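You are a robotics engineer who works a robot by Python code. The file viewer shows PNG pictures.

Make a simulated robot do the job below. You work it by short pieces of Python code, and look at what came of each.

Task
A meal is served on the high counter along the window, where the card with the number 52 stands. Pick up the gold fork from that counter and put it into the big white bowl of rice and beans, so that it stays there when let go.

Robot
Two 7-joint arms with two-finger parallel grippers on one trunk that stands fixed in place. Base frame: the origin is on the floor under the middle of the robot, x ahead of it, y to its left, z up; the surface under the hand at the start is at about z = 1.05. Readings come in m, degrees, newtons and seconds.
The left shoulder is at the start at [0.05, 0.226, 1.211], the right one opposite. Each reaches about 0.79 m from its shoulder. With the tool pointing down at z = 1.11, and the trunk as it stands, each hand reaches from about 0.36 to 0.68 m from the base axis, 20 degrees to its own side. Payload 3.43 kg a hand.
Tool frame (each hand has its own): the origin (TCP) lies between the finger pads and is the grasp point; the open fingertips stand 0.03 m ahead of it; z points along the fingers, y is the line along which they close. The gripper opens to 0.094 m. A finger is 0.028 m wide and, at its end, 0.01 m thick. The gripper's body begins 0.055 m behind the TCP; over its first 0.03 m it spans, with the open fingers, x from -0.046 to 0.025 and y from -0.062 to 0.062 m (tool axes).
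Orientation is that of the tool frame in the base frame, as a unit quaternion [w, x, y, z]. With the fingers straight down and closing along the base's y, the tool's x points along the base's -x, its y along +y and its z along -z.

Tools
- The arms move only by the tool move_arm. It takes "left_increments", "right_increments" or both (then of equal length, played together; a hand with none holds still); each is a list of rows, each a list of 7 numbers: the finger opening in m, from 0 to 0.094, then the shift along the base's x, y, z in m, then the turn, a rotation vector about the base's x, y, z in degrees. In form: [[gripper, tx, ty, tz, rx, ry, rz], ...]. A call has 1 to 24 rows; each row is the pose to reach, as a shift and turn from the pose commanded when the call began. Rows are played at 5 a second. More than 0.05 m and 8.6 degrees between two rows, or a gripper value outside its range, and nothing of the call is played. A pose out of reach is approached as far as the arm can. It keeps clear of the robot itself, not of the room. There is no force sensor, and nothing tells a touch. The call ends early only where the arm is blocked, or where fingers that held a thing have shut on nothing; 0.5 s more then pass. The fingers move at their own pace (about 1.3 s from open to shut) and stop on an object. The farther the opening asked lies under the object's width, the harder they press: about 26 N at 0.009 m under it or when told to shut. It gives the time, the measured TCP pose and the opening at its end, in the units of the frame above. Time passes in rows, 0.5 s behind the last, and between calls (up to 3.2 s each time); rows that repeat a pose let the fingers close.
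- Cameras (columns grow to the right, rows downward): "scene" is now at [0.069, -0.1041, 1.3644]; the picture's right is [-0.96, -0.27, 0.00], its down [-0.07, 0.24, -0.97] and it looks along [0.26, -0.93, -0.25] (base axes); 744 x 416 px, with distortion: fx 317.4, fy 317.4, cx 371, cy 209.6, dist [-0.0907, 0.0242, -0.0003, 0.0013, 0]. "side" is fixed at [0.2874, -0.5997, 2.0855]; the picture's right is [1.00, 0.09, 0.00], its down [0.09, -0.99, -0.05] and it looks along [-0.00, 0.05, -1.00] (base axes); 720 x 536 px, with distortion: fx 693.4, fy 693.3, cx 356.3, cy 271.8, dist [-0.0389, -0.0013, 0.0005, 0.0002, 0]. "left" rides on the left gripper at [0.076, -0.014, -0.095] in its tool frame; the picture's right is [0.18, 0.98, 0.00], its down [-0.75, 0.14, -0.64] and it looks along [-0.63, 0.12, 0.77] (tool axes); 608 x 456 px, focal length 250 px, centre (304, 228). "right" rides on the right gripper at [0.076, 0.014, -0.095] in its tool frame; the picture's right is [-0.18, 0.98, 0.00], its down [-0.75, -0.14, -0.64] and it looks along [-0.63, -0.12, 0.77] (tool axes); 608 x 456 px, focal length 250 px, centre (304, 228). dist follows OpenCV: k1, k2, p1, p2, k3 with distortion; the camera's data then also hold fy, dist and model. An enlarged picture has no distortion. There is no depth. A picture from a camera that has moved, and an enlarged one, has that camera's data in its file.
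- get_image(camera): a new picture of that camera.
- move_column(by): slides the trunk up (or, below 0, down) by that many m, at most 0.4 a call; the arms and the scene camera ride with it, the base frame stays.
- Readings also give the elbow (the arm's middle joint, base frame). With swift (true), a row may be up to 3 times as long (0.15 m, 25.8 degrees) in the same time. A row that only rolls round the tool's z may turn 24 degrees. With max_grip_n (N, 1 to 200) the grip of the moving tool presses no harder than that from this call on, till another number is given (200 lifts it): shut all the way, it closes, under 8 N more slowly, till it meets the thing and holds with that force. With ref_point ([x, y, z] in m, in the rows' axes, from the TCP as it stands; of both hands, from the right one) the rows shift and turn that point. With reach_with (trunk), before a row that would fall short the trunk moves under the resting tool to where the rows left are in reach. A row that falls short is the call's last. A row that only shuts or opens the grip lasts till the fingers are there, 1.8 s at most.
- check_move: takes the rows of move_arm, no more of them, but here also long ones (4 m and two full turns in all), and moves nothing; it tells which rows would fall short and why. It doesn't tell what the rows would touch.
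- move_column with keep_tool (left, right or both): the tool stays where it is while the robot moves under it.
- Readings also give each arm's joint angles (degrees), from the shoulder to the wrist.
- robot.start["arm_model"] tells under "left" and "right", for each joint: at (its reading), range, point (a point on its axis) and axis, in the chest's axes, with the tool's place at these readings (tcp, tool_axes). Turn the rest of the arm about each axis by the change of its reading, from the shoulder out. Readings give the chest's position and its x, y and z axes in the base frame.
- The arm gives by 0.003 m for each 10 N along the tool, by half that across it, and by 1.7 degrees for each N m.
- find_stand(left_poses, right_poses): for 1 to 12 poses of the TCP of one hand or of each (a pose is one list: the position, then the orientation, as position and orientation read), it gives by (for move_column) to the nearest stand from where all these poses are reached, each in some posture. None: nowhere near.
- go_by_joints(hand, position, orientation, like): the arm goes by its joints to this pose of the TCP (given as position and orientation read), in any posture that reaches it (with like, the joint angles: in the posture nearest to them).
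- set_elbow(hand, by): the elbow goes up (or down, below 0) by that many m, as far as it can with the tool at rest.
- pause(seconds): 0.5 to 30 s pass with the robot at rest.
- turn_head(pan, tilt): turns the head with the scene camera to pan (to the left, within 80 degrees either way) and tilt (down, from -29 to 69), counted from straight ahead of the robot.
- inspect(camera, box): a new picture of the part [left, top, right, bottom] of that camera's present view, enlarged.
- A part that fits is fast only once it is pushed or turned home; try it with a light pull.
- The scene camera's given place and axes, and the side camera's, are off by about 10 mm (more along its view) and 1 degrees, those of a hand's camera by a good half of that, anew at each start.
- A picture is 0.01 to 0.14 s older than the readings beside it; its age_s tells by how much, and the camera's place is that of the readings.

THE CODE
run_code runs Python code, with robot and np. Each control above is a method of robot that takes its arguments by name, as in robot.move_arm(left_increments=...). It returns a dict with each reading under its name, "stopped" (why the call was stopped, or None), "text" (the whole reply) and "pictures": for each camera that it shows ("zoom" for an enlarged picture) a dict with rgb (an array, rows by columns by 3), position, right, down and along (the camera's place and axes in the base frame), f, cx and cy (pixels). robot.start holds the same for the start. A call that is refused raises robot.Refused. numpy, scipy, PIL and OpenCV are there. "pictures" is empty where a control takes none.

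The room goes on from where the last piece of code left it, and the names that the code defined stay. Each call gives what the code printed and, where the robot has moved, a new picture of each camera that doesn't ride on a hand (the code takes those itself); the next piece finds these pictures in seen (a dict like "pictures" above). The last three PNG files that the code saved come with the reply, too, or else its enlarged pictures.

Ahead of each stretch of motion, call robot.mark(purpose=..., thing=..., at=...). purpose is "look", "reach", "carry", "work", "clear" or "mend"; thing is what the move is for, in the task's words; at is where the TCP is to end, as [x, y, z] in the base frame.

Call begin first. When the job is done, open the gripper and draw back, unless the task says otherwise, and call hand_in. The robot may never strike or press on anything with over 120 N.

Request:
begin()

```text
The code runs in /workdir/runs/start0.
time: 0.0
left_position: [0.281, -0.0427, 1.3202]
left_orientation: [0.0, -0.001, 1.0, -0.001]
left_width: 0.0939
left_joint angles: [127.0, 4.8, -71.4, 86.7, -51.8, 109.6, -84.9]
left_elbow: [0.2879, 0.2308, 1.4026]
right_position: [0.2005, -0.2831, 1.405]
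right_orientation: [0.0, 0.0, 1.0, 0.001]
right_width: 0.0938
right_joint angles: [23.7, 146.1, 21.4, 99.7, -21.3, 115.2, -154.3]
right_elbow: [-0.0362, -0.389, 1.4508]
trunk travel left (down, up): [-0.239, 0.028]
chest position: [-0.0003, -0.0002, 1.2118]
chest axes: [[1.0, 0.0, 0.0], [0.0, 1.0, 0.0], [0.0, 0.0, 1.0]]
head pan, tilt: [-74.4, 14.5]
at 0 s; pictures: scene, side
```

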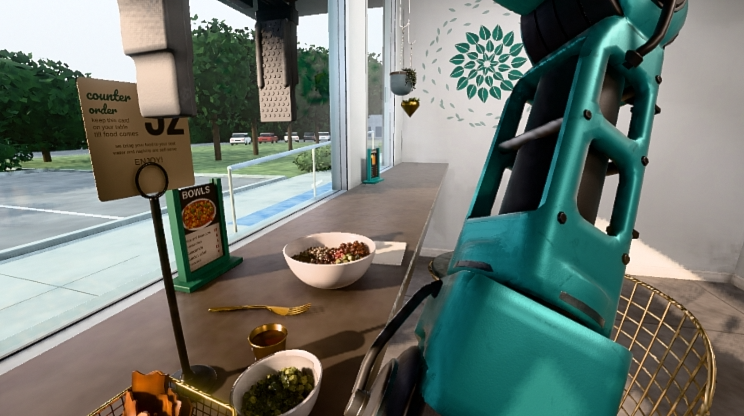

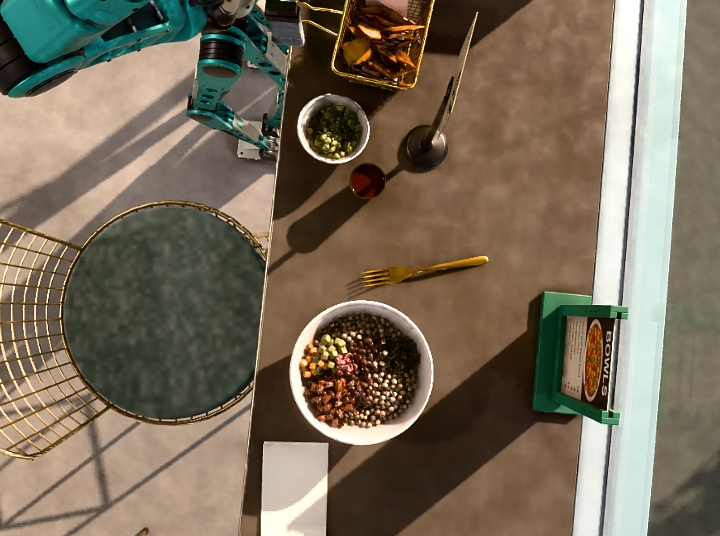

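```python
print(robot.start.keys())
for k,v in robot.start.items():
    if k not in('pictures','text'): print(k,v)
for c,p in robot.start['pictures'].items():
    print(c,{k:v for k,v in p.items() if k!='rgb'})
from PIL import Image
z1=robot.inspect(camera='side',box=[330,220,510,330])
z2=robot.inspect(camera='side',box=[270,280,460,460])
z3=robot.inspect(camera='scene',box=[190,215,400,335])
for i,z in enumerate((z1,z2,z3)):
    p=z['pictures']['zoom']
    print({k:v for k,v in p.items() if k!='rgb'},p['rgb'].shape)
```

```text
dict_keys(['stopped', 'text', 'time', 'left_position', 'left_orientation', 'left_width', 'left_joint angles', 'left_elbow', 'right_position', 'right_orientation', 'right_width', 'right_joint angles', 'right_elbow', 'trunk travel left (down, up)', 'chest position', 'chest axes', 'head pan, tilt', 'pictures', 'arm_model'])
stopped None
time 0.0
left_position [0.281, -0.0427, 1.3202]
left_orientation [0.0, -0.001, 1.0, -0.001]
left_width 0.0939
left_joint angles [127.0, 4.8, -71.4, 86.7, -51.8, 109.6, -84.9]
left_elbow [0.2879, 0.2308, 1.4026]
right_position [0.2005, -0.2831, 1.405]
right_orientation [0.0, 0.0, 1.0, 0.001]
right_width 0.0938
right_joint angles [23.7, 146.1, 21.4, 99.7, -21.3, 115.2, -154.3]
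right_elbow [-0.0362, -0.389, 1.4508]
trunk travel left (down, up) [-0.239, 0.028]
chest position [-0.0003, -0.0002, 1.2118]
chest axes [[1.0, 0.0, 0.0], [0.0, 1.0, 0.0], [0.0, 0.0, 1.0]]
head pan, tilt [-74.4, 14.5]
arm_model {'left': {'at': [127.03, 4.82, -71.39, 86.67, -51.85, 109.61, -84.91], 'range': [[-66.0, 170.0], [-23.0, 147.0], [-147.0, 147.0], [2.0, 144.0], [-164.0, 164.0], [-115.0, 115.0], [-172.0, 172.0]], 'point': [[0.05, 0.1612, 0.0], [0.05, 0.2256, 0.0], [0.1225, 0.2333, 0.0547], [0.2891, 0.2323, 0.1884], [0.2974, 0.1468, 0.2317], [0.281, -0.0407, 0.2991], [0.281, -0.0408, 0.2441]], 'axis': [[0.0, -1.0, 0.0], [-0.6023, 0.0, 0.7983], [-0.7955, -0.0841, -0.6001], [0.5922, -0.3181, -0.7404], [0.0821, 0.9378, -0.3372], [0.9962, -0.0873, -0.0001], [0.0002, 0.0017, 1.0]], 'slides': [False, False, False, False, False, False, False], 'tcp': [0.2809, -0.041, 0.1091], 'tool_axes': [[-1.0, -0.0015, 0.0002], [-0.0015, 1.0, -0.0017], [-0.0002, -0.0017, -1.0]]}, 'right': {'at': [23.74, 146.07, 21.44, 99.72, -21.27, 115.16, -154.25], 'range': [[-66.0, 170.0], [-23.0, 147.0], [-147.0, 147.0], [2.0, 144.0], [-164.0, 164.0], [-115.0, 115.0], [-172.0, 172.0]], 'point': [[0.05, -0.1612, 0.0], [0.05, -0.2256, 0.0], [0.0195, -0.2765, 0.0692], [-0.0361, -0.3891, 0.242], [0.0366, -0.3621, 0.2988], [0.1996, -0.2835, 0.3839], [0.1996, -0.2835, 0.3289]], 'axis': [[0.0, -1.0, 0.0], [-0.9153, 0.0, -0.4027], [-0.3341, -0.5581, 0.7595], [-0.5438, 0.7723, 0.3283], [0.8152, 0.3932, 0.4252], [-0.4344, 0.9007, 0.0], [0.0, 0.0, -1.0]], 'slides': [False, False, False, False, False, False, False], 'tcp': [0.1996, -0.2835, 0.1939], 'tool_axes': [[-1.0, 0.0, 0.0], [0.0, 1.0, 0.0], [0.0, 0.0, -1.0]]}}
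scene {'position': array([ 0.069 , -0.1041,  1.3644]), 'right': array([-0.9632, -0.2686,  0.    ]), 'down': array([-0.0671,  0.2407, -0.9683]), 'along': array([ 0.2601, -0.9327, -0.2498]), 'f': 317.4, 'cx': 371.0, 'cy': 209.6, 'fy': 317.4, 'dist': array([-0.0907,  0.0242, -0.0003,  0.0013,  0.    ]), 'model': 'radial', 'age_s': 0.037}
right {'position': array([ 0.124 , -0.2688,  1.5014]), 'right': array([1.838e-01, 9.830e-01, 5.000e-04]), 'down': array([ 0.7541, -0.1413,  0.6414]), 'along': array([ 0.6306, -0.1175, -0.7672]), 'f': 250.4, 'cx': 304.0, 'cy': 228.0, 'age_s': 0.026}
left {'position': array([ 0.2048, -0.0554,  1.4166]), 'right': array([-1.857e-01,  9.826e-01, -4.000e-04]), 'down': array([0.7535, 0.1426, 0.6418]), 'along': array([ 0.6307,  0.1188, -0.7668]), 'f': 250.4, 'cx': 304.0, 'cy': 228.0, 'age_s': 0.017}
side {'position': array([ 0.2874, -0.5997,  2.0855]), 'right': array([0.9956, 0.0933, 0.    ]), 'down': array([ 0.0931, -0.9943, -0.0518]), 'along': array([-0.0048,  0.0515, -0.9987]), 'f': 693.4, 'cx': 356.3, 'cy': 271.8, 'fy': 693.3, 'dist': array([-0.0389, -0.0013,  0.0005,  0.0002,  0.    ]), 'model': 'radial', 'age_s': 0.039}
{'position': array([ 0.2874, -0.5997,  2.0855]), 'right': array([0.9956, 0.0933, 0.    ]), 'down': array([ 0.0931, -0.9943, -0.0518]), 'along': array([-0.0048,  0.0515, -0.9987]), 'f': 2769.3, 'cx': 104.8, 'cy': 257.1, 'age_s': 0.039} (540, 720, 3)
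{'position': array([ 0.2874, -0.5997,  2.0855]), 'right': array([0.9956, 0.0933, 0.    ]), 'down': array([ 0.0931, -0.9943, -0.0518]), 'along': array([-0.0048,  0.0515, -0.9987]), 'f': 2073.1, 'cx': 333.7, 'cy': -24.6, 'age_s': 0.039} (540, 720, 3)
{'position': array([ 0.069 , -0.1041,  1.3644]), 'right': array([-0.9632, -0.2686,  0.    ]), 'down': array([-0.0671,  0.2407, -0.9683]), 'along': array([ 0.2601, -0.9327, -0.2498]), 'f': 1053.5, 'cx': 637.4, 'cy': -18.1, 'age_s': 0.037} (417, 744, 3)
at 0 s; pictures: 002_zoom.png, 003_zoom.png, 004_zoom.png
```

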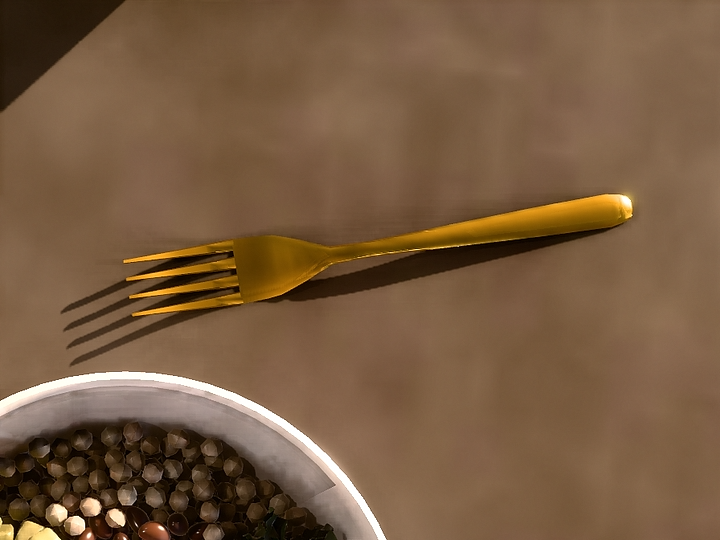

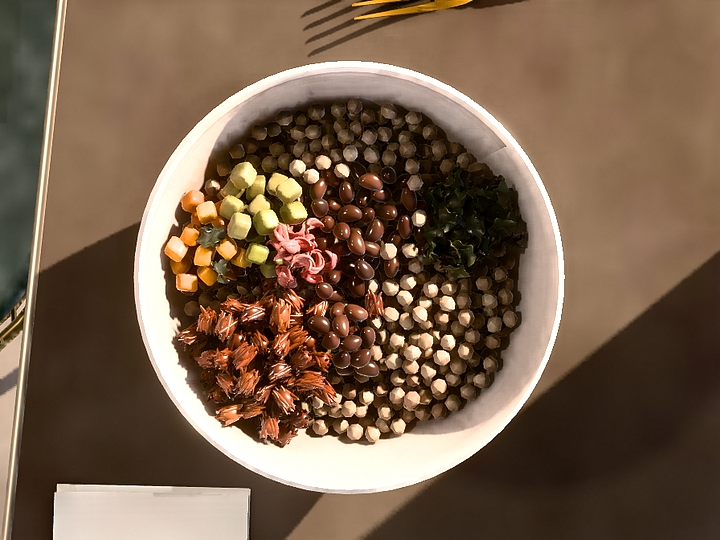

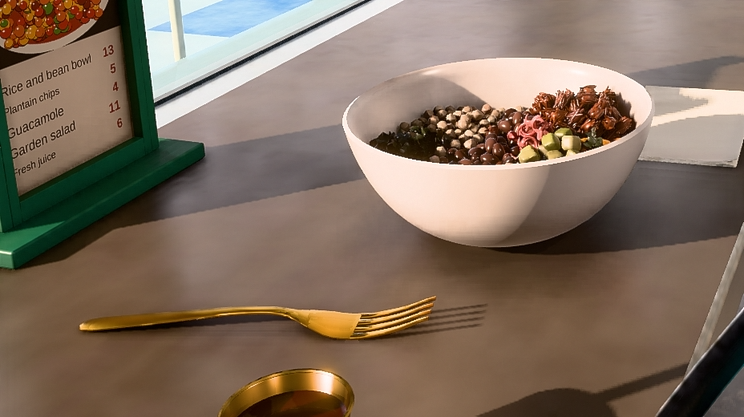

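```python
import cv2
Z1,Z2,Z3=[z['pictures']['zoom'] for z in (z1,z2,z3)]
def ray(p,u,v):
    if 'dist' in p:
        K=np.array([[p['f'],0,p['cx']],[0,p.get('fy',p['f']),p['cy']],[0,0,1.]])
        x,y=cv2.undistortPoints(np.array([[[u,v]]],float),K,np.array(p['dist']))[0,0]
    else: x,y=(u-p['cx'])/p['f'],(v-p['cy'])/p['f']
    d=np.array(p['right'])*x+np.array(p['down'])*y+np.array(p['along'])
    return np.array(p['position']),d/np.linalg.norm(d)
def atz(p,u,v,z):
    o,d=ray(p,u,v); return o+d*(z-o[2])/d[2]
def tri(*rs):
    A=np.zeros((3,3));b=np.zeros(3)
    for o,d in rs:
        M=np.eye(3)-np.outer(d,d);A+=M;b+=M@o
    x=np.linalg.solve(A,b)
    return x,[float(np.linalg.norm(np.cross(x-o,d))) for o,d in rs]
def proj(p,X):
    d=np.array(X)-p['position']; z=d@p['along']
    x,y=d@p['right']/z,d@p['down']/z
    if 'dist' in p:
        k=p['dist'];r2=x*x+y*y;s=1+k[0]*r2+k[1]*r2*r2
        x,y=x*s+2*k[2]*x*y+k[3]*(r2+2*x*x),y*s+k[2]*(r2+2*y*y)+2*k[3]*x*y
    return np.array([p['cx']+p['f']*x,p['cy']+p['f']*y])
np.set_printoptions(precision=4,suppress=True)
for n,a,b in [('handle end',(633,206),(80,327)),('neck',(335,254),(285,311)),('far tine tip',(132,315),(436,297)),('near tine tip',(123,261),(428,318)),('near tine root',(234,240),(351,338))]:
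    print(n,tri(ray(Z1,*a),ray(Z3,*b)),atz(Z1,*a,1.055),atz(Z3,*b,1.055))
for z in (1.11,1.12,1.13,1.14):
    print(z,[atz(Z2,*q,z) for q in [(134,275),(565,275),(350,61),(350,493)]])
    print(z,[atz(Z3,*q,z) for q in [(343,120),(654,103),(510,58),(485,168)]])
for c in ('left','right'):
    Image.fromarray(robot.start['pictures'][c]['rgb']).save(c+'.png')
```

```text
handle end (array([ 0.4825, -0.505 ,  1.0467]), [0.005374347423874078, 0.005374347423873898]) [ 0.4768 -0.5092  1.055 ] [ 0.477  -0.4925  1.055 ]
neck (array([ 0.3738, -0.5335,  1.0576]), [0.0074495311264154655, 0.007449531126415625]) [ 0.3677 -0.5374  1.055 ] [ 0.3835 -0.5342  1.055 ]
far tine tip (array([ 0.3013, -0.5638,  1.0602]), [0.007632183255224508, 0.00763218325522446]) [ 0.2945 -0.5671  1.055 ] [ 0.3123 -0.5683  1.055 ]
near tine tip (array([ 0.2961, -0.5441,  1.0603]), [0.007674687214084921, 0.007674687214085114]) [ 0.2893 -0.5474  1.055 ] [ 0.3072 -0.5485  1.055 ]
near tine root (array([ 0.3357, -0.532 ,  1.0491]), [0.006569375193613009, 0.006569375193613065]) [ 0.3298 -0.5357  1.055 ] [ 0.3367 -0.5214  1.055 ]
1.11 [array([ 0.2028, -0.6978,  1.11  ]), array([ 0.4035, -0.679 ,  1.11  ]), array([ 0.2941, -0.5888,  1.11  ]), array([ 0.3127, -0.7887,  1.11  ])]
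1.11 [array([ 0.4205, -0.6619,  1.11  ]), array([ 0.2361, -0.7447,  1.11  ]), array([ 0.3648, -0.8065,  1.11  ]), array([ 0.3033, -0.6187,  1.11  ])]
1.12 [array([ 0.2037, -0.6968,  1.12  ]), array([ 0.4023, -0.6782,  1.12  ]), array([ 0.294 , -0.5889,  1.12  ]), array([ 0.3125, -0.7868,  1.12  ])]
1.12 [array([ 0.4066, -0.64  ,  1.12  ]), array([ 0.2295, -0.7195,  1.12  ]), array([ 0.3531, -0.7789,  1.12  ]), array([ 0.2941, -0.5985,  1.12  ])]
1.13 [array([ 0.2045, -0.6958,  1.13  ]), array([ 0.4011, -0.6774,  1.13  ]), array([ 0.294, -0.589,  1.13 ]), array([ 0.3122, -0.7848,  1.13  ])]
1.13 [array([ 0.3928, -0.6181,  1.13  ]), array([ 0.223 , -0.6943,  1.13  ]), array([ 0.3415, -0.7513,  1.13  ]), array([ 0.2849, -0.5783,  1.13  ])]
1.14 [array([ 0.2054, -0.6948,  1.14  ]), array([ 0.3999, -0.6766,  1.14  ]), array([ 0.2939, -0.5891,  1.14  ]), array([ 0.312 , -0.7829,  1.14  ])]
1.14 [array([ 0.379 , -0.5962,  1.14  ]), array([ 0.2164, -0.6691,  1.14  ]), array([ 0.3299, -0.7237,  1.14  ]), array([ 0.2757, -0.558 ,  1.14  ])]
at 0 s; pictures: left.png, right.png
```

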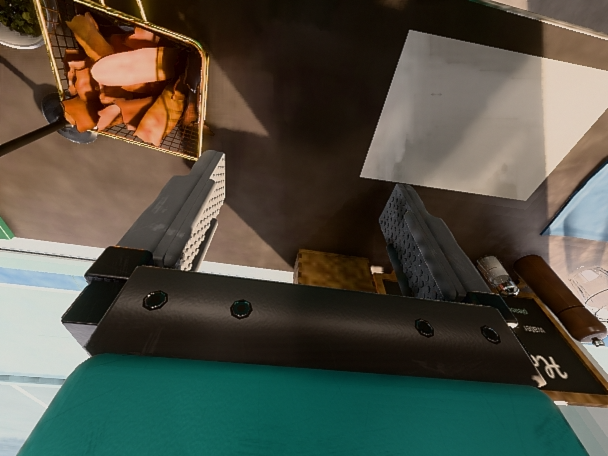

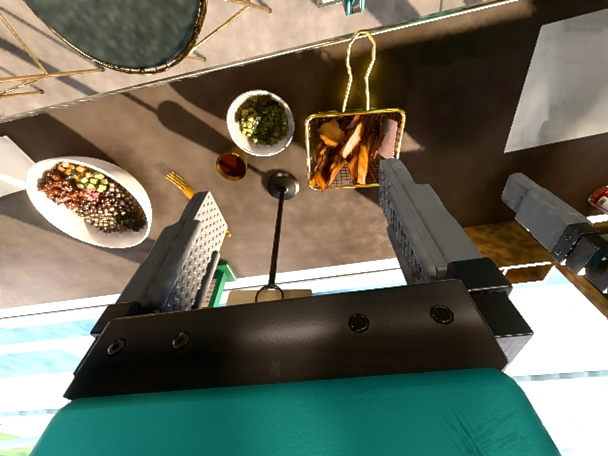

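```python
z4=robot.inspect(camera='side',box=[360,0,560,190])
z5=robot.inspect(camera='scene',box=[40,50,280,230])
z6=robot.inspect(camera='right',box=[10,120,250,280])
Z4,Z5,Z6=[z['pictures']['zoom'] for z in (z4,z5,z6)]
```

```text
at 0 s; pictures: 005_zoom.png, 006_zoom.png, 007_zoom.png
```

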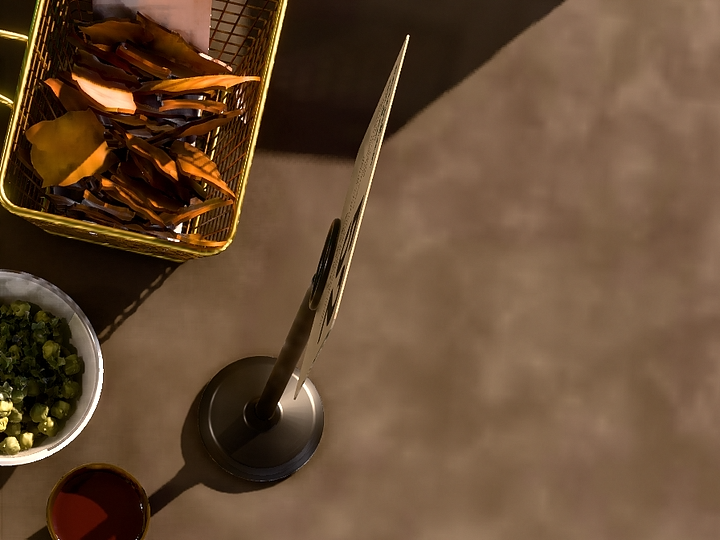

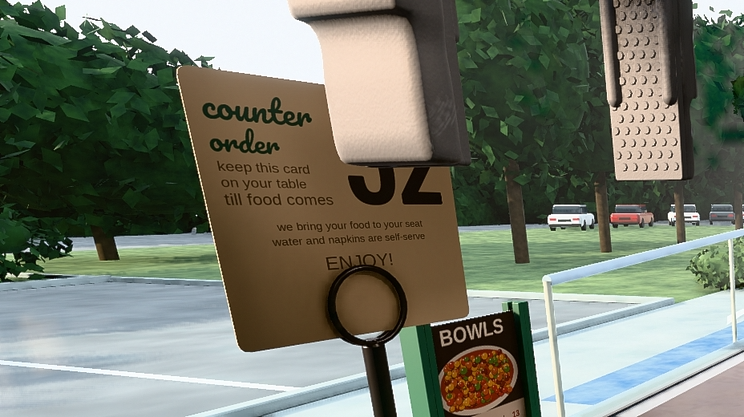

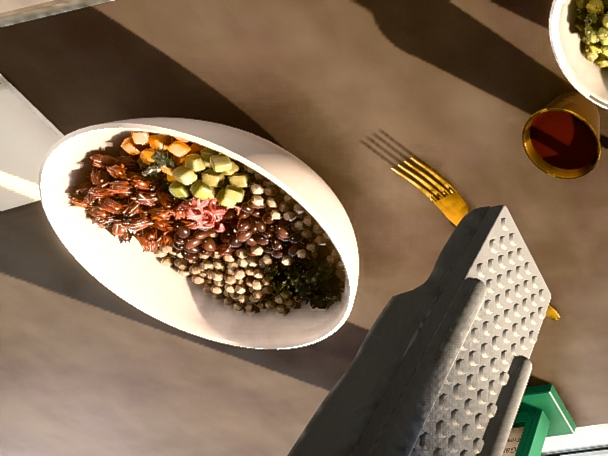

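```python
print('card top left',tri(ray(Z4,408,35),ray(Z5,177,67)))
print('card bottom right',tri(ray(Z4,295,399),ray(Z5,468,317)))
print('card top right',[atz(Z4,334,325,z) for z in (1.39,1.41)])
print('base',atz(Z4,262,418,1.055))
print('handle end',tri(ray(Z1,633,206),ray(Z3,80,327),ray(Z6,560,318)),atz(Z6,560,318,1.052))
print('far tine',tri(ray(Z1,132,315),ray(Z3,436,297),ray(Z6,391,168)),atz(Z6,391,168,1.064))
print('near tine',tri(ray(Z1,123,261),ray(Z3,428,318),ray(Z6,410,156)),atz(Z6,410,156,1.064))
S=robot.start['pictures']
print('sauce',tri(ray(S['side'],367,181),ray(S['scene'],268,335),ray(S['right'],231,165)))
print('menu',atz(S['side'],543,292,1.06),atz(S['side'],533,410,1.06))
from scipy.spatial.transform import Rotation as R
def q2R(q): return R.from_quat([q[1],q[2],q[3],q[0]])
def R2q(r):
    q=r.as_quat(); return [float(q[3]),float(q[0]),float(q[1]),float(q[2])]
R0=q2R([0,0,1,0])
print(robot.check_move(right_increments=[[0.05,0.05,-0.2,-0.03,0,0,8],[0.05,0.19,-0.25,-0.2,0,0,15],[0.05,0.2,-0.245,-0.33,0,0,15],[0.05,0.2,-0.245,-0.22,0,0,15],[0.05,0.14,-0.40,-0.22,0,0,15]])['text'])
```

```text
card top left (array([ 0.3803, -0.2942,  1.4105]), [0.0004482984613613304, 0.0004482984613613835])
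card bottom right (array([ 0.3649, -0.3972,  1.3001]), [0.003267976918988049, 0.0032679769189880373])
card top right [array([ 0.3656, -0.3941,  1.39  ]), array([ 0.3634, -0.4   ,  1.41  ])]
base [ 0.3692 -0.349   1.055 ]
handle end (array([ 0.4825, -0.5078,  1.0502]), [0.00481724799840591, 0.00783616920434666, 0.006346913748373929]) [ 0.4843 -0.514   1.052 ]
far tine (array([ 0.3017, -0.5673,  1.0651]), [0.007280268475973057, 0.01057446221576871, 0.008333515482881484]) [ 0.305  -0.5783  1.064 ]
near tine (array([ 0.2962, -0.548 ,  1.0649]), [0.006921086205018058, 0.010890918568993806, 0.008478488520258405]) [ 0.2984 -0.5587  1.064 ]
sauce (array([ 0.2908, -0.4186,  1.1022]), [0.005097651013459105, 0.009848216939926697, 0.008089675272885804])
menu [ 0.5608 -0.5508  1.06  ] [ 0.5603 -0.7253  1.06  ]
right hand would fall short: row 1, 2, 3, 4, 5 (row 1: joint 6, 7 at its end (1 is at the shoulder); short by 0.12 m and 4.0 degrees; another posture of the arm reaches the last pose; with reach_with the robot looks for a place from which the rows are in reach)
at 0 s; pictures: scene, side
```

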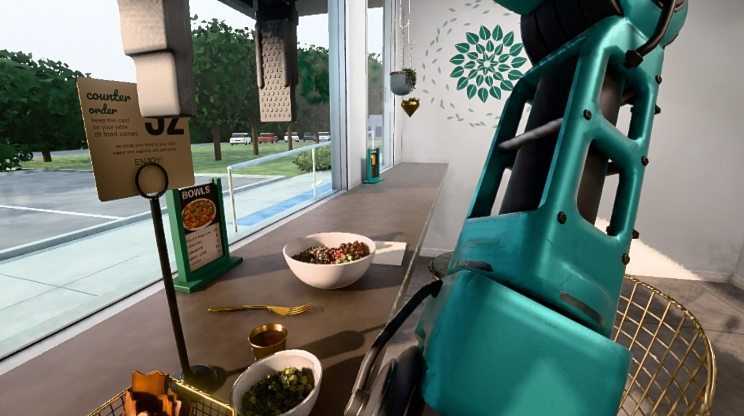

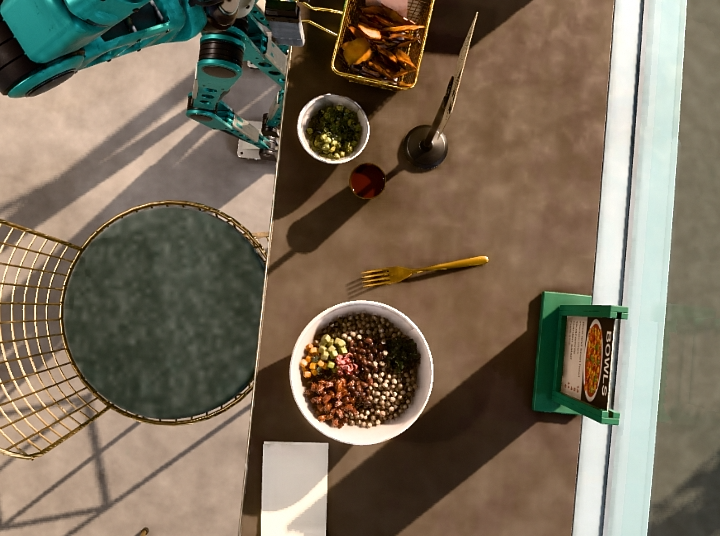

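```python
from scipy.optimize import least_squares
AM=robot.start['arm_model']['right']
def fk(q,chest=np.array([0,0,1.2118])):
    Rm=np.eye(3);t=np.zeros(3);pts=[]
    for i in range(7):
        p=np.array(AM['point'][i]);a=np.array(AM['axis'][i]);a=a/np.linalg.norm(a)
        pts.append(Rm@p+t+chest)
        Ri=R.from_rotvec(a*np.radians(q[i]-AM['at'][i])).as_matrix()
        t=t+Rm@(p-Ri@p);Rm=Rm@Ri
    return Rm@np.array(AM['tcp'])+t+chest,Rm@np.array(AM['tool_axes']).T,np.array(pts)
lo,hi=np.array(AM['range']).T
def ik(P,Rt,q0):
    def f(q):
        p,r,_=fk(q)
        return np.r_[(p-P)*1000,R.from_matrix(r@Rt.as_matrix().T).as_rotvec()*300,(q-q0)*0.02]
    s=least_squares(f,np.clip(q0,lo+.01,hi-.01),bounds=(lo,hi));return s.x,np.abs(s.fun[:6]).max()
P0=np.array(robot.start['right_position'])
def bez(ps,t):
    ps=[np.array(p,float) for p in ps]
    while len(ps)>1: ps=[a*(1-t)+b*t for a,b in zip(ps,ps[1:])]
    return ps[0]
ctrl=[P0,[0.20,-0.45,1.36],[0.25,-0.57,1.30],[0.385,-0.538,1.21]]
N=22
rows=[];q=np.array(AM['at'])
w=np.ones(N);w[0]=.5;w[-3:]=[.85,.6,.3];yaws=-165*np.cumsum(w)/w.sum()
w=np.ones(N);w[0]=.6;w[-2:]=[.8,.45];ts=np.cumsum(w)/w.sum()
card=np.array([[0.38+(0.364-0.38)*a,-0.294-0.108*a,z] for a in np.linspace(0,1,8) for z in np.linspace(1.30,1.41,8)])
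for t,yw in zip(ts,yaws):
    P=bez(ctrl,t);Rt=R.from_euler('z',yw,degrees=True)*R0
    q,e=ik(P,Rt,q);_,_,pts=fk(q)
    cam=P+Rt.apply([0.076,0.014,-0.095])
    fa=np.array([pts[3]*(1-a)+pts[5]*a for a in np.linspace(0,1,10)]+[P*(1-a)+pts[5]*a for a in np.linspace(0,1,10)])
    print(P,round(yw),q.round(0),round(e,1),pts[3].round(2),'cam',np.linalg.norm(card-cam,axis=1).min().round(3),'arm',np.linalg.norm(card[:,None]-fa[None],axis=2).min().round(3))
    rows.append([float(0.094-0.049*t),*(P-P0).tolist(),0,0,float(yw)])
r=robot.check_move(right_increments=rows);print({k:v for k,v in r.items() if k!='pictures'})
```

```text
[ 0.2006 -0.2974  1.4011] -4 [  25.  146.   19.  100.  -23.  115. -153.] 0.0 [-0.04 -0.39  1.45] cam 0.268 arm 0.177
[ 0.2013 -0.3206  1.3944] -12 [  27.  145.   14.  100.  -26.  115. -149.] 0.0 [-0.05 -0.4   1.44] cam 0.26 arm 0.173
[ 0.2027 -0.3431  1.3874] -20 [  29.  145.    9.  100.  -28.  114. -145.] 0.0 [-0.05 -0.4   1.44] cam 0.25 arm 0.168
[ 0.2049 -0.3648  1.3803] -29 [  30.  144.    4.  100.  -31.  114. -141.] 0.0 [-0.06 -0.4   1.44] cam 0.239 arm 0.163
[ 0.2079 -0.3856  1.3729] -37 [  30.  145.   -0.  100.  -33.  112. -137.] 0.0 [-0.06 -0.4   1.44] cam 0.225 arm 0.157
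[ 0.2117 -0.4054  1.3652] -45 [  30.  145.   -4.   99.  -35.  111. -134.] 0.0 [-0.06 -0.4   1.44] cam 0.209 arm 0.152
[ 0.2163 -0.4242  1.3573] -53 [  30.  145.   -8.   98.  -36.  109. -129.] 0.0 [-0.06 -0.4   1.44] cam 0.192 arm 0.149
[ 0.2218 -0.4418  1.3491] -61 [  29.  145.  -11.   96.  -37.  107. -125.] 0.0 [-0.05 -0.4   1.44] cam 0.173 arm 0.148
[ 0.2281 -0.4583  1.3406] -69 [  27.  146.  -15.   95.  -38.  105. -120.] 0.0 [-0.05 -0.4   1.44] cam 0.153 arm 0.147
[ 0.2353 -0.4736  1.3318] -77 [  25.  146.  -17.   94.  -39.  102. -115.] 0.0 [-0.04 -0.4   1.44] cam 0.133 arm 0.147
[ 0.2434 -0.4875  1.3228] -86 [  23.  146.  -20.   92.  -39.  100. -110.] 0.0 [-0.03 -0.4   1.45] cam 0.113 arm 0.148
[ 0.2525 -0.5     1.3134] -94 [  21.  146.  -22.   91.  -38.   97. -104.] 0.0 [-0.02 -0.4   1.45] cam 0.095 arm 0.148
[ 0.2625 -0.5111  1.3037] -102 [ 18. 146. -23.  89. -38.  95. -98.] 0.0 [-0.01 -0.4   1.45] cam 0.081 arm 0.149
[ 0.2736 -0.5207  1.2936] -110 [ 15. 146. -25.  88. -37.  92. -92.] 0.0 [ 0.01 -0.4   1.46] cam 0.073 arm 0.149
[ 0.2856 -0.5286  1.2833] -118 [ 11. 146. -25.  86. -35.  90. -85.] 0.0 [ 0.02 -0.4   1.46] cam 0.073 arm 0.149
[ 0.2986 -0.5349  1.2725] -126 [  7. 146. -26.  85. -34.  87. -78.] 0.0 [ 0.04 -0.4   1.46] cam 0.081 arm 0.148
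[ 0.3127 -0.5395  1.2614] -134 [  4. 146. -26.  83. -32.  85. -71.] 0.0 [ 0.05 -0.4   1.46] cam 0.094 arm 0.147
[ 0.3279 -0.5423  1.25  ] -143 [ -1. 147. -26.  81. -29.  83. -64.] 0.0 [ 0.07 -0.4   1.46] cam 0.11 arm 0.144
[ 0.3442 -0.5432  1.2381] -151 [ -5. 147. -26.  80. -27.  80. -57.] 0.0 [ 0.09 -0.4   1.46] cam 0.128 arm 0.135
[ 0.3616 -0.5421  1.2259] -158 [ -9. 147. -25.  78. -25.  79. -50.] 0.0 [ 0.11 -0.4   1.46] cam 0.144 arm 0.124
[ 0.3764 -0.5399  1.2158] -163 [-13. 147. -24.  77. -24.  77. -45.] 0.0 [ 0.12 -0.4   1.45] cam 0.156 arm 0.115
[ 0.385 -0.538  1.21 ] -165 [-15. 147. -23.  76. -24.  77. -42.] 0.0 [ 0.13 -0.4   1.45] cam 0.163 arm 0.11
{'stopped': None, 'text': 'every row is in reach', 'every row is in reach': ''}
at 0 s; pictures: scene, side
```

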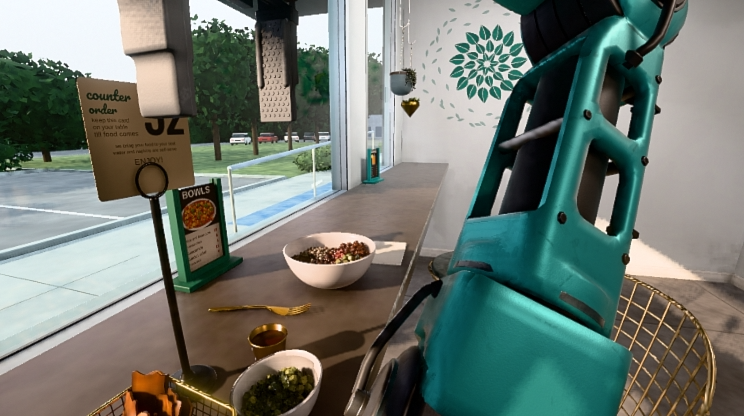

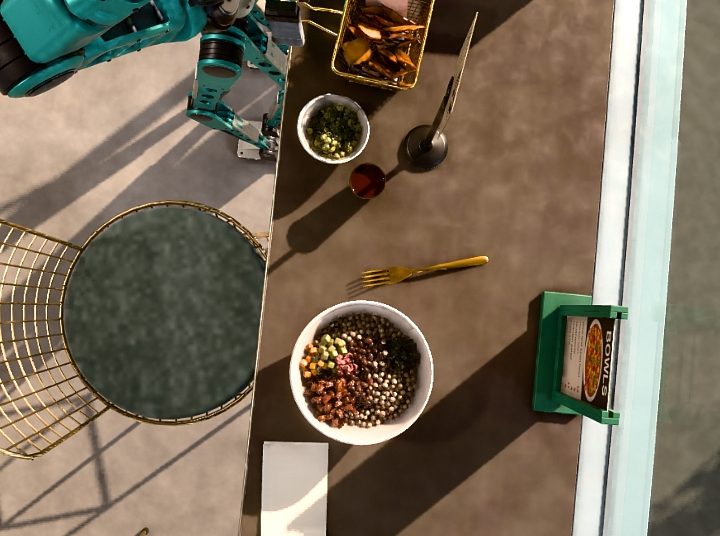

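```python
ctrl=[P0,[0.195,-0.51,1.34],[0.225,-0.575,1.27],[0.392,-0.538,1.18]]
rows=[];q=np.array(AM['at']);cl=[]
for t,yw in zip(ts,yaws):
    P=bez(ctrl,t);Rt=R.from_euler('z',yw,degrees=True)*R0
    q,e=ik(P,Rt,q);_,_,pts=fk(q)
    cam=P+Rt.apply([0.076,0.014,-0.095])
    fa=np.array([pts[3]*(1-a)+pts[5]*a for a in np.linspace(0,1,10)]+[P*(1-a)+pts[5]*a for a in np.linspace(0,1,10)])
    cl.append([np.linalg.norm(card-cam,axis=1).min(),np.linalg.norm(card[:,None]-fa[None],axis=2).min()])
    rows.append([float(0.094-0.054*t),*(P-P0).tolist(),0,0,float(yw)])
print(np.array(cl).T.round(3),q)
print(np.linalg.norm(np.diff(np.array(rows)[:,1:4],axis=0),axis=1))
print(robot.check_move(right_increments=rows+[[0.04,*(np.array([0.40,-0.533,1.082])-P0).tolist(),0,0,-165]])['text'])
```

```text
[[0.267 0.259 0.248 0.236 0.223 0.208 0.192 0.176 0.159 0.143 0.127 0.113
  0.101 0.092 0.089 0.093 0.101 0.114 0.13  0.147 0.161 0.169]
 [0.177 0.173 0.168 0.163 0.161 0.161 0.163 0.165 0.167 0.169 0.171 0.171
  0.17  0.169 0.165 0.161 0.157 0.148 0.139 0.126 0.116 0.109]] [-16.5544 144.6322 -21.3546  78.1235 -25.621   72.7509 -40.4011]
[0.0317 0.0296 0.0277 0.0258 0.024  0.0224 0.0209 0.0196 0.0186 0.0178
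 0.0173 0.0171 0.0173 0.0178 0.0187 0.0198 0.0211 0.0227 0.0244 0.0209
 0.0123]
every row is in reach
at 0 s; pictures: scene, side
```

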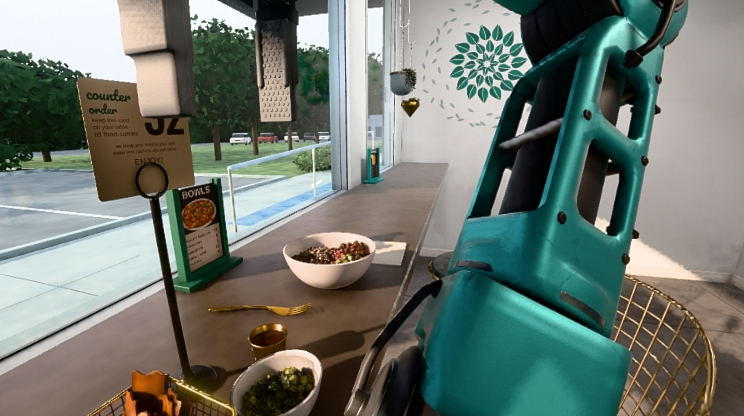

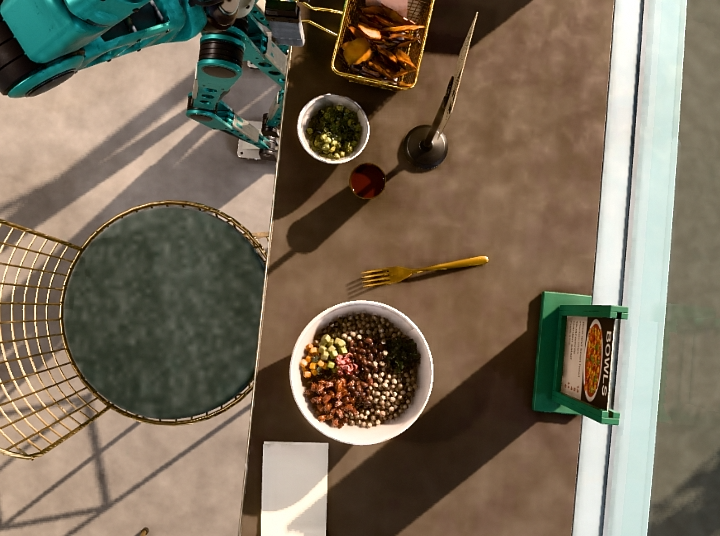

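```python
robot.mark(purpose='reach',thing='gold fork',at=[0.40,-0.533,1.083])
r=robot.move_arm(right_increments=rows);print(r['text'])
Pc=np.array(ctrl[-1]);Rc=R.from_euler('z',-165,degrees=True)*R0
H1=robot.get_image(camera='right')['pictures']['right']
Image.fromarray(H1['rgb']).resize((1216,912),Image.LANCZOS).save('h1.png')
print({k:v for k,v in H1.items() if k!='rgb'})
```

```text
time: 4.9
left_position: [0.281, -0.0428, 1.3202]
left_orientation: [0.0, -0.001, 1.0, -0.001]
left_width: 0.0939
left_joint angles: [127.0, 4.8, -71.4, 86.8, -51.9, 109.5, -84.9]
left_elbow: [0.2879, 0.2308, 1.4026]
right_position: [0.3934, -0.539, 1.1799]
right_orientation: [-0.002, 0.992, 0.129, -0.002]
right_width: 0.0401
right_joint angles: [-12.7, 132.8, -8.5, 77.7, -43.1, 80.2, -29.9]
right_elbow: [0.1166, -0.4486, 1.4056]
right joints allow a turn about the tool's z of: [210.0, -150.0]
trunk travel left (down, up): [-0.239, 0.028]
chest position: [-0.0006, -0.0003, 1.2124]
chest axes: [[1.0, 0.0, 0.0], [0.0, 1.0, 0.0], [0.0, 0.0, 1.0]]
head pan, tilt: [-74.4, 14.5]
{'position': array([ 0.4707, -0.5327,  1.2756]), 'right': array([ 0.073 , -0.9973, -0.005 ]), 'down': array([-0.7619, -0.059 ,  0.645 ]), 'along': array([-0.6435, -0.0433, -0.7642]), 'f': 250.4, 'cx': 304.0, 'cy': 228.0, 'age_s': 0.044}
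at 5 s; pictures: scene, side, h1.png
```

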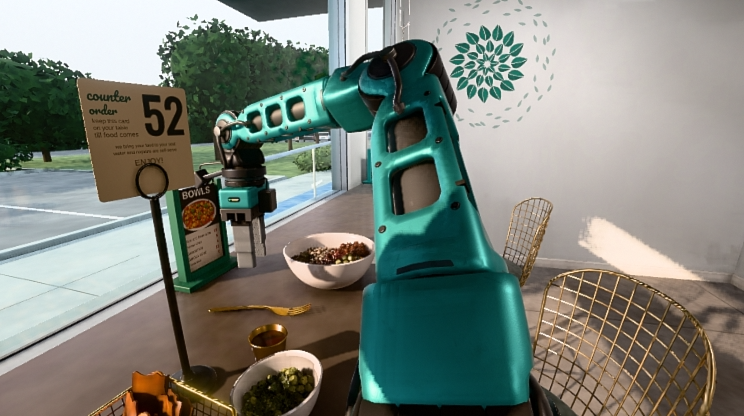

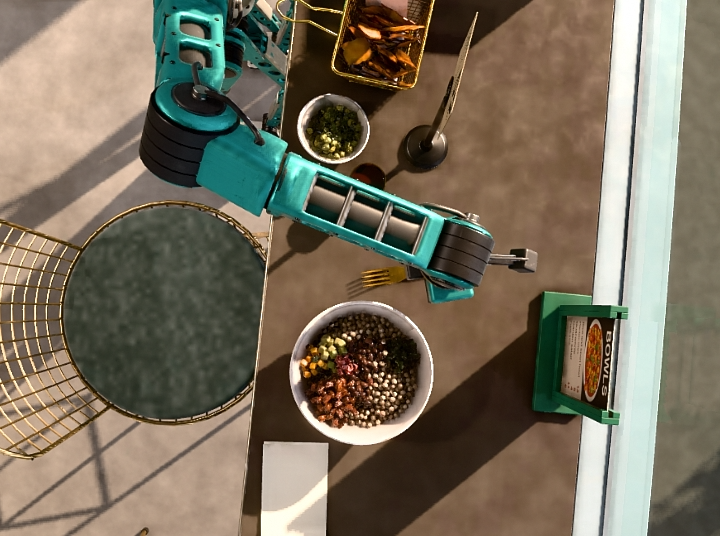

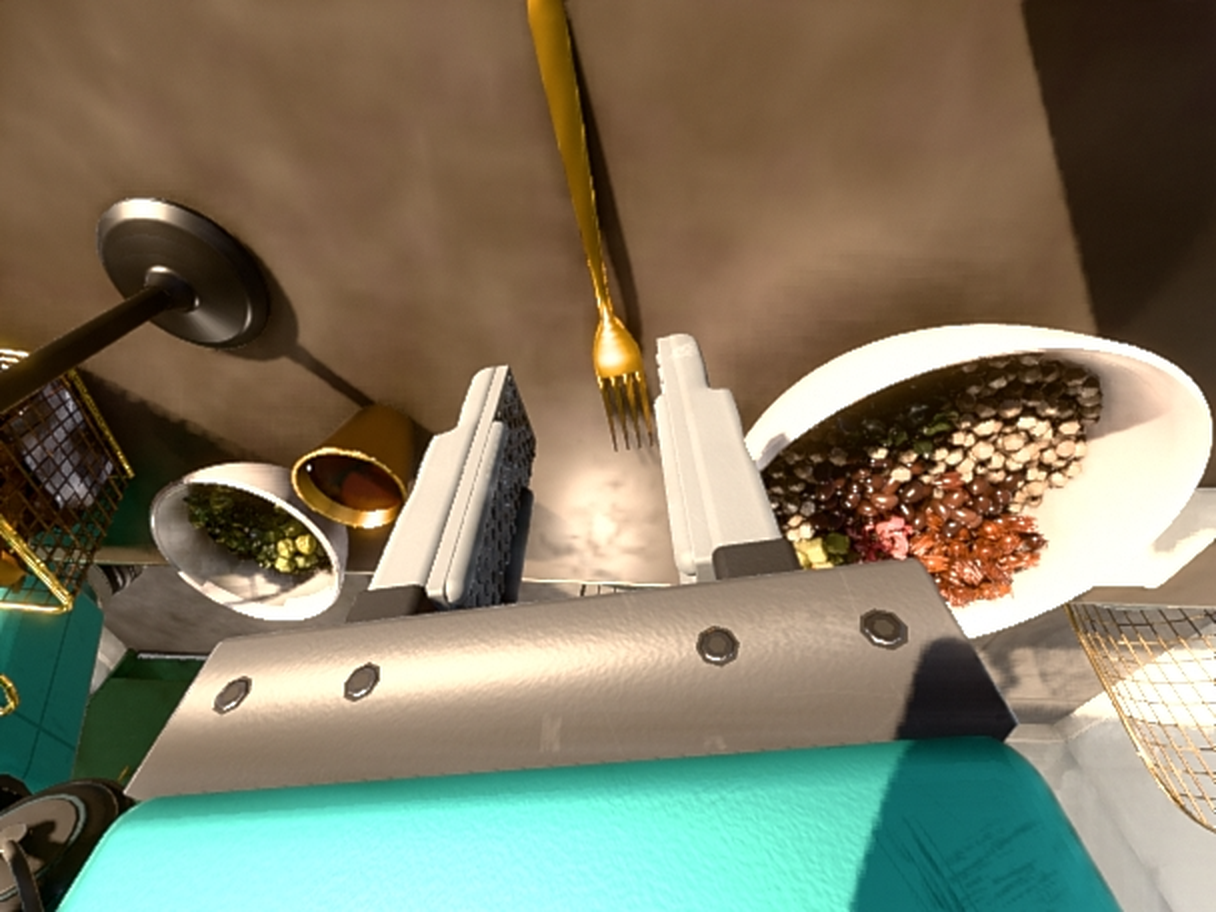

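```python
r1=r
Z7=robot.inspect(camera='right',box=[220,120,380,240])['pictures']['zoom']
Z8=robot.inspect(camera='scene',box=[180,235,330,325])['pictures']['zoom']
Z9=robot.inspect(camera='right',box=[368,150,608,330])['pictures']['zoom']
Pm=np.array(r['right_position']);Rm=q2R(r['right_orientation'])
for sy in(-1,1):
  for sx in(1,-1):
    X=Pm+Rm.apply([sx*.014,sy*.02,.03]);print(sx,sy,X,proj(Z7,X),proj(Z8,X),proj(Z8,Pm+Rm.apply([sx*.014,sy*.03,.03])))
```

```text
1 -1 [ 0.4017 -0.516   1.1499] [175.6306 209.8354] [343.865  118.4238] [333.0414 129.3753]
-1 -1 [ 0.3746 -0.5231  1.15  ] [222.9659 359.9491] [417.6524 118.5934] [408.2112 129.5564]
1 1 [ 0.4119 -0.5547  1.1498] [447.7216 163.0627] [383.4338  78.3874] [392.4891  69.225 ]
-1 1 [ 0.3848 -0.5618  1.1499] [465.0575 323.2816] [452.1653  78.5177] [460.0631  69.3469]
at 5 s; pictures: 017_zoom.png, 018_zoom.png, 019_zoom.png
```

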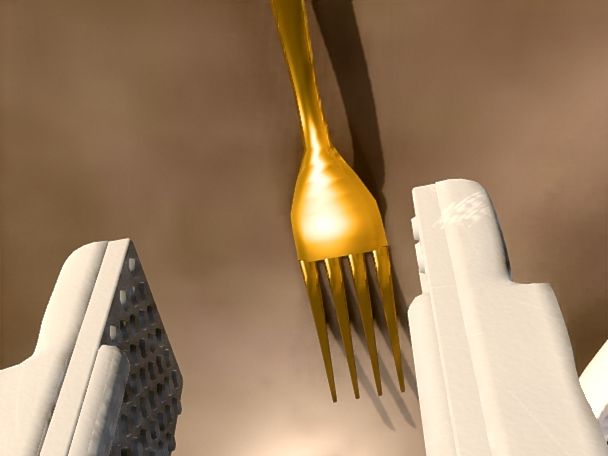

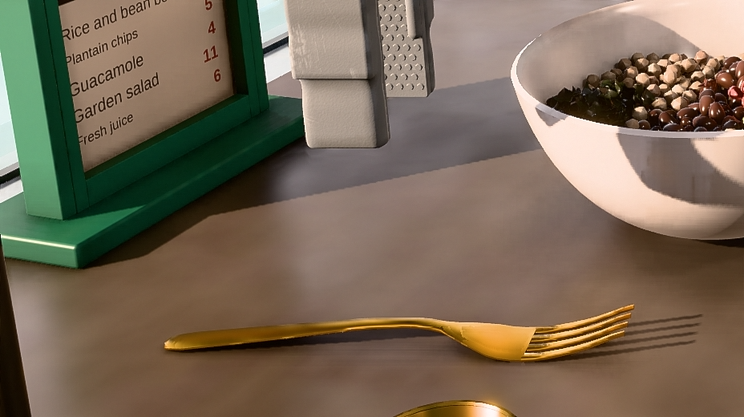

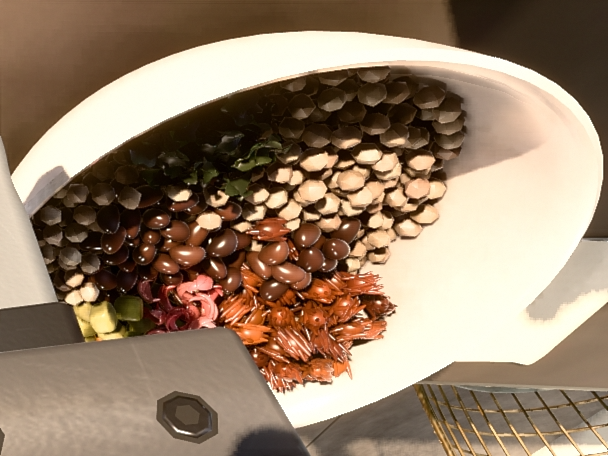

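```python
T0=(np.array(robot.start['right_position']),q2R(robot.start['right_orientation']));T1=(Pm,Rm)
def corr(p,c):
    A=np.array([p['right'],p['down'],p['along']]).T
    q=dict(p);q['position']=p['position']+A@c[:3]
    B=A@R.from_rotvec(c[3:]).as_matrix()
    q['right'],q['down'],q['along']=B.T
    return q
V={'Z1':(Z1,0),'Z2':(Z2,0),'Z4':(Z4,0),'S':(S['side'],0),'Z3':(Z3,1),'Z5':(Z5,1),'Z8':(Z8,1),'C':(S['scene'],1),'Z6':(Z6,2),'Z7':(Z7,2),'Z9':(Z9,2),'H0':(S['right'],2),'H1':(H1,2)}
obs={'ntip':{'Z1':(123,261),'Z3':(428,318),'Z6':(410,156),'Z7':(335,402),'Z8':(624,333)},
'ftip':{'Z1':(132,315),'Z3':(436,297),'Z6':(391,168),'Z7':(403,393),'Z8':(634,306)},
'nroot':{'Z1':(233,239),'Z7':(298,261),'Z8':(521,359)},
'froot':{'Z1':(243,304),'Z7':(388,246),'Z8':(536,327)},
'hend':{'Z1':(633,206),'Z8':(164,346),'Z6':(560,318)},
'neck':{'Z1':(330,255),'Z7':(318,147),'Z8':(445,323)},
'sauce':{'S':(367,181),'C':(268,335),'Z6':(561,143),'H1':(174.5,243.5)},
'cardTL':{'Z4':(408,35),'Z5':(177,67)},
'cardBR':{'Z4':(295,399),'Z5':(468,317)},
'pea1':{'Z2':(419,218),'Z9':(179,194)},
'pea2':{'Z2':(388,251),'Z9':(209,221)},
'meat':{'Z2':(374,303),'Z9':(270,229)},
}
fobs=[('Z7',T1,.0401,1,-1,(131,238)),('Z7',T1,.0401,-1,-1,(181,375)),('Z7',T1,.0401,1,1,(411,188)),
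('Z6',T0,.0938,1,-1,(505,205)),('Z6',T0,.0938,-1,-1,(551,295)),('H0',T0,.0938,1,1,(380,160)),
('Z8',T1,.0401,-1,1,(427,97)),('Z8',T1,.0401,-1,-1,(389,140)),('Z5',T0,.0938,-1,-1,(614,180)),('Z5',T0,.0938,1,-1,(681,180))]
def ba():
    names=list(obs)
    X0=np.array([tri(*[ray(V[k][0],*uv) for k,uv in obs[n].items()])[0] for n in names])
    def res(x,verbose=False):
        C=x[:18].reshape(3,6);fw,fo,fz=x[18:21];X=x[21:].reshape(-1,3)
        W={k:corr(p,C[i]) for k,(p,i) in V.items()};out=[]
        for n,P in zip(names,X):
            for k,uv in obs[n].items():
                e=proj(W[k],P)-uv;out+=list(e/2)
                if verbose and np.abs(e).max()>3: print(n,k,e)
        for k,T,w,sx,sy,uv in fobs:
            e=proj(W[k],T[0]+T[1].apply([sx*(.014+fw),sy*(w/2+fo),.03+fz]))-uv;out+=list(e/(4 if k=='Z5' else 2))
            if verbose: print('finger',k,e)
        out+=list((C[0]/[.01,.01,.015,.015,.015,.015]))+list(C[1]/[.01,.01,.015,.015,.015,.015])+list(C[2]/[.005,.005,.008,.009,.009,.009])+[fw/.002,fo/.001,fz/.0007]
        return np.array(out)
    s=least_squares(res,np.r_[np.zeros(21),X0.ravel()],loss='soft_l1',x_scale=.01)
    res(s.x,True);sd=np.sqrt(np.diag(np.linalg.inv(s.jac.T@s.jac)))
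    print(s.x[:18].reshape(3,6),s.x[18:21])
    for n,P,e in zip(names,s.x[21:].reshape(-1,3),sd[21:].reshape(-1,3)):print(n,P,e)
    return s.x[:18].reshape(3,6),dict(zip(names,s.x[21:].reshape(-1,3)))
CC,PT=ba()
```

```text
finger Z7 [ 0.7499 -0.6832]
finger Z7 [1.6179 0.7468]
finger Z7 [ 0.4323 -0.1007]
finger Z6 [-2.0429  0.3025]
finger Z6 [-2.8787 -1.9818]
finger H0 [-3.7725  1.5996]
finger Z8 [0.2953 0.3298]
finger Z8 [ 0.3739 -0.9256]
finger Z5 [1.7497 1.0054]
finger Z5 [-1.3594  0.424 ]
[[ 0.0012  0.0031  0.0025 -0.0038  0.0066 -0.0038]
 [ 0.01   -0.0011 -0.0031  0.0132  0.0003 -0.0016]
 [ 0.0065 -0.0039 -0.0006 -0.0066 -0.0048  0.0065]] [-0.0007  0.0008 -0.    ]
ntip [ 0.2978 -0.5539  1.0624] [0.0008 0.0006 0.0014]
ftip [ 0.303  -0.5732  1.0629] [0.0008 0.0007 0.0014]
nroot [ 0.3377 -0.5411  1.0516] [0.0007 0.0006 0.0014]
froot [ 0.344  -0.5648  1.0513] [0.0007 0.0007 0.0014]
hend [ 0.4862 -0.514   1.0485] [0.0014 0.0012 0.0019]
neck [ 0.3742 -0.5443  1.0594] [0.0006 0.0005 0.0015]
sauce [ 0.2942 -0.4234  1.0977] [0.0014 0.0013 0.0022]
cardTL [ 0.3842 -0.3028  1.4175] [0.003  0.003  0.0018]
cardBR [ 0.368  -0.4065  1.305 ] [0.0019 0.0021 0.0016]
pea1 [ 0.3416 -0.6645  1.1064] [0.0014 0.0015 0.002 ]
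pea2 [ 0.3287 -0.6815  1.105 ] [0.0015 0.0016 0.0021]
meat [ 0.3249 -0.7067  1.1034] [0.0016 0.0018 0.0021]
at 5 s; pictures: none, as the robot has not moved
```

```python
W={k:corr(p,CC[i]) for k,(p,i) in V.items()}
tip=(PT['ntip']+PT['ftip'])/2;u=PT['hend']-tip;u[2]=0;u/=np.linalg.norm(u);nrm=np.array([-u[1],u[0],0])
print(tip,u,np.degrees(np.arctan2(u[1],u[0])),(PT['neck']-tip)@nrm)
im=Z8['rgb'].astype(float);m=(im[...,2]<0.45*im[...,0])&(im[...,0]>60)
prof=[]
for c in range(170,630,20):
    rr=np.where(m[300:375,c])[0]+300
    if len(rr):
        o,d=ray(W['Z8'],c,(rr.min()+rr.max())/2);X=o+d*((tip-o)@nrm)/(d@nrm);prof.append([(X-tip)@u,X[2],rr.max()-rr.min()])
print(np.array(prof))
im=Z1['rgb'].astype(float);m=(im[...,2]<0.3*im[...,0])&(im[...,0]>90)
for c in range(250,630,30):
    rr=np.where(m[180:320,c])[0]+180
    print(round((atz(W['Z1'],c,rr.mean(),1.055)-tip)@u,3),round((rr.max()-rr.min()+1)*1.03/2769,4),end=' | ')
rim=[('Z2',q) for q in [(134,275),(565,275),(350,61),(350,493)]]+[('Z3',q) for q in [(343,120),(654,103),(510,58),(485,168)]]+[('Z9',(603,170)),('Z6',(39,185)),('Z6',(280,349))]
s=least_squares(lambda x:[np.linalg.norm(atz(W[k],*q,x[2])[:2]-x[:2])-x[3] for k,q in rim],[.3,-.69,1.12,.1]);print('\nrim',s.x,s.fun);BC=s.x
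for n,a,b in [('avocado',(293,212),('Z9',103,318)),('avocado2',(257,253),('Z9',129,308)),('pea',(447,303),('Z9',314,161)),('pea edge',(372,433),('Z9',430,213)),('bean',(364,269),('Z9',224,243))]:
    print(n,tri(ray(W['Z2'],*a),ray(W[b[0]],*b[1:])))
Z10=robot.inspect(camera='scene',box=[278,222,380,292])['pictures']['zoom']
Z11=robot.inspect(camera='side',box=[292,305,432,440])['pictures']['zoom']
```

```text
[ 0.3004 -0.5636  1.0626] [0.9662 0.2578 0.    ] 14.939898288074113 -0.000354030366747925
[[ 0.1897  1.0489 17.    ]
 [ 0.1813  1.0499 23.    ]
 [ 0.1731  1.0495 29.    ]
 [ 0.1647  1.0502 30.    ]
 [ 0.1564  1.0505 31.    ]
 [ 0.1481  1.0517 30.    ]
 [ 0.1398  1.0525 27.    ]
 [ 0.1311  1.0569 12.    ]
 [ 0.1228  1.0577 11.    ]
 [ 0.1145  1.0584 10.    ]
 [ 0.1063  1.0592  9.    ]
 [ 0.098   1.0597  9.    ]
 [ 0.0898  1.0595  8.    ]
 [ 0.0817  1.0592 10.    ]
 [ 0.0737  1.0565 14.    ]
 [ 0.0659  1.0513 33.    ]
 [ 0.0577  1.0507 38.    ]
 [ 0.0495  1.0505 35.    ]
 [ 0.0413  1.0501 33.    ]
 [ 0.033   1.0518 32.    ]
 [ 0.0247  1.0528 28.    ]
 [ 0.0165  1.0542 40.    ]
 [ 0.0082  1.0564 43.    ]]
0.046 0.0249 | 0.058 0.0219 | 0.069 0.0138 | 0.08 0.0071 | 0.092 0.0063 | 0.103 0.0074 | 0.114 0.0082 | 0.126 0.0089 | 0.137 0.0104 | 0.148 0.0112 | 0.16 0.01 | 0.171 0.0126 | 0.182 0.0126 | 
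rim [ 0.3116 -0.6919  1.1304  0.0978] [ 0.0009  0.0004 -0.0003  0.0009  0.0003 -0.0009  0.0005  0.0002 -0.0011
 -0.0004 -0.0004]
avocado (array([ 0.2802, -0.663 ,  1.1097]), [0.005050290931298618, 0.005050290931298631])
avocado2 (array([ 0.265 , -0.6857,  1.0907]), [0.004680995060697473, 0.004680995060697787])
pea (array([ 0.3585, -0.7028,  1.1063]), [0.0001358759363874081, 0.0001358759363874595])
pea edge (array([ 0.3304, -0.7684,  1.0963]), [0.000712559479364009, 0.0007125594793640633])
bean (array([ 0.3186, -0.6912,  1.1054]), [0.00029884585892280593, 0.00029884585892294346])
at 5 s; pictures: 020_zoom.png, 021_zoom.png
```

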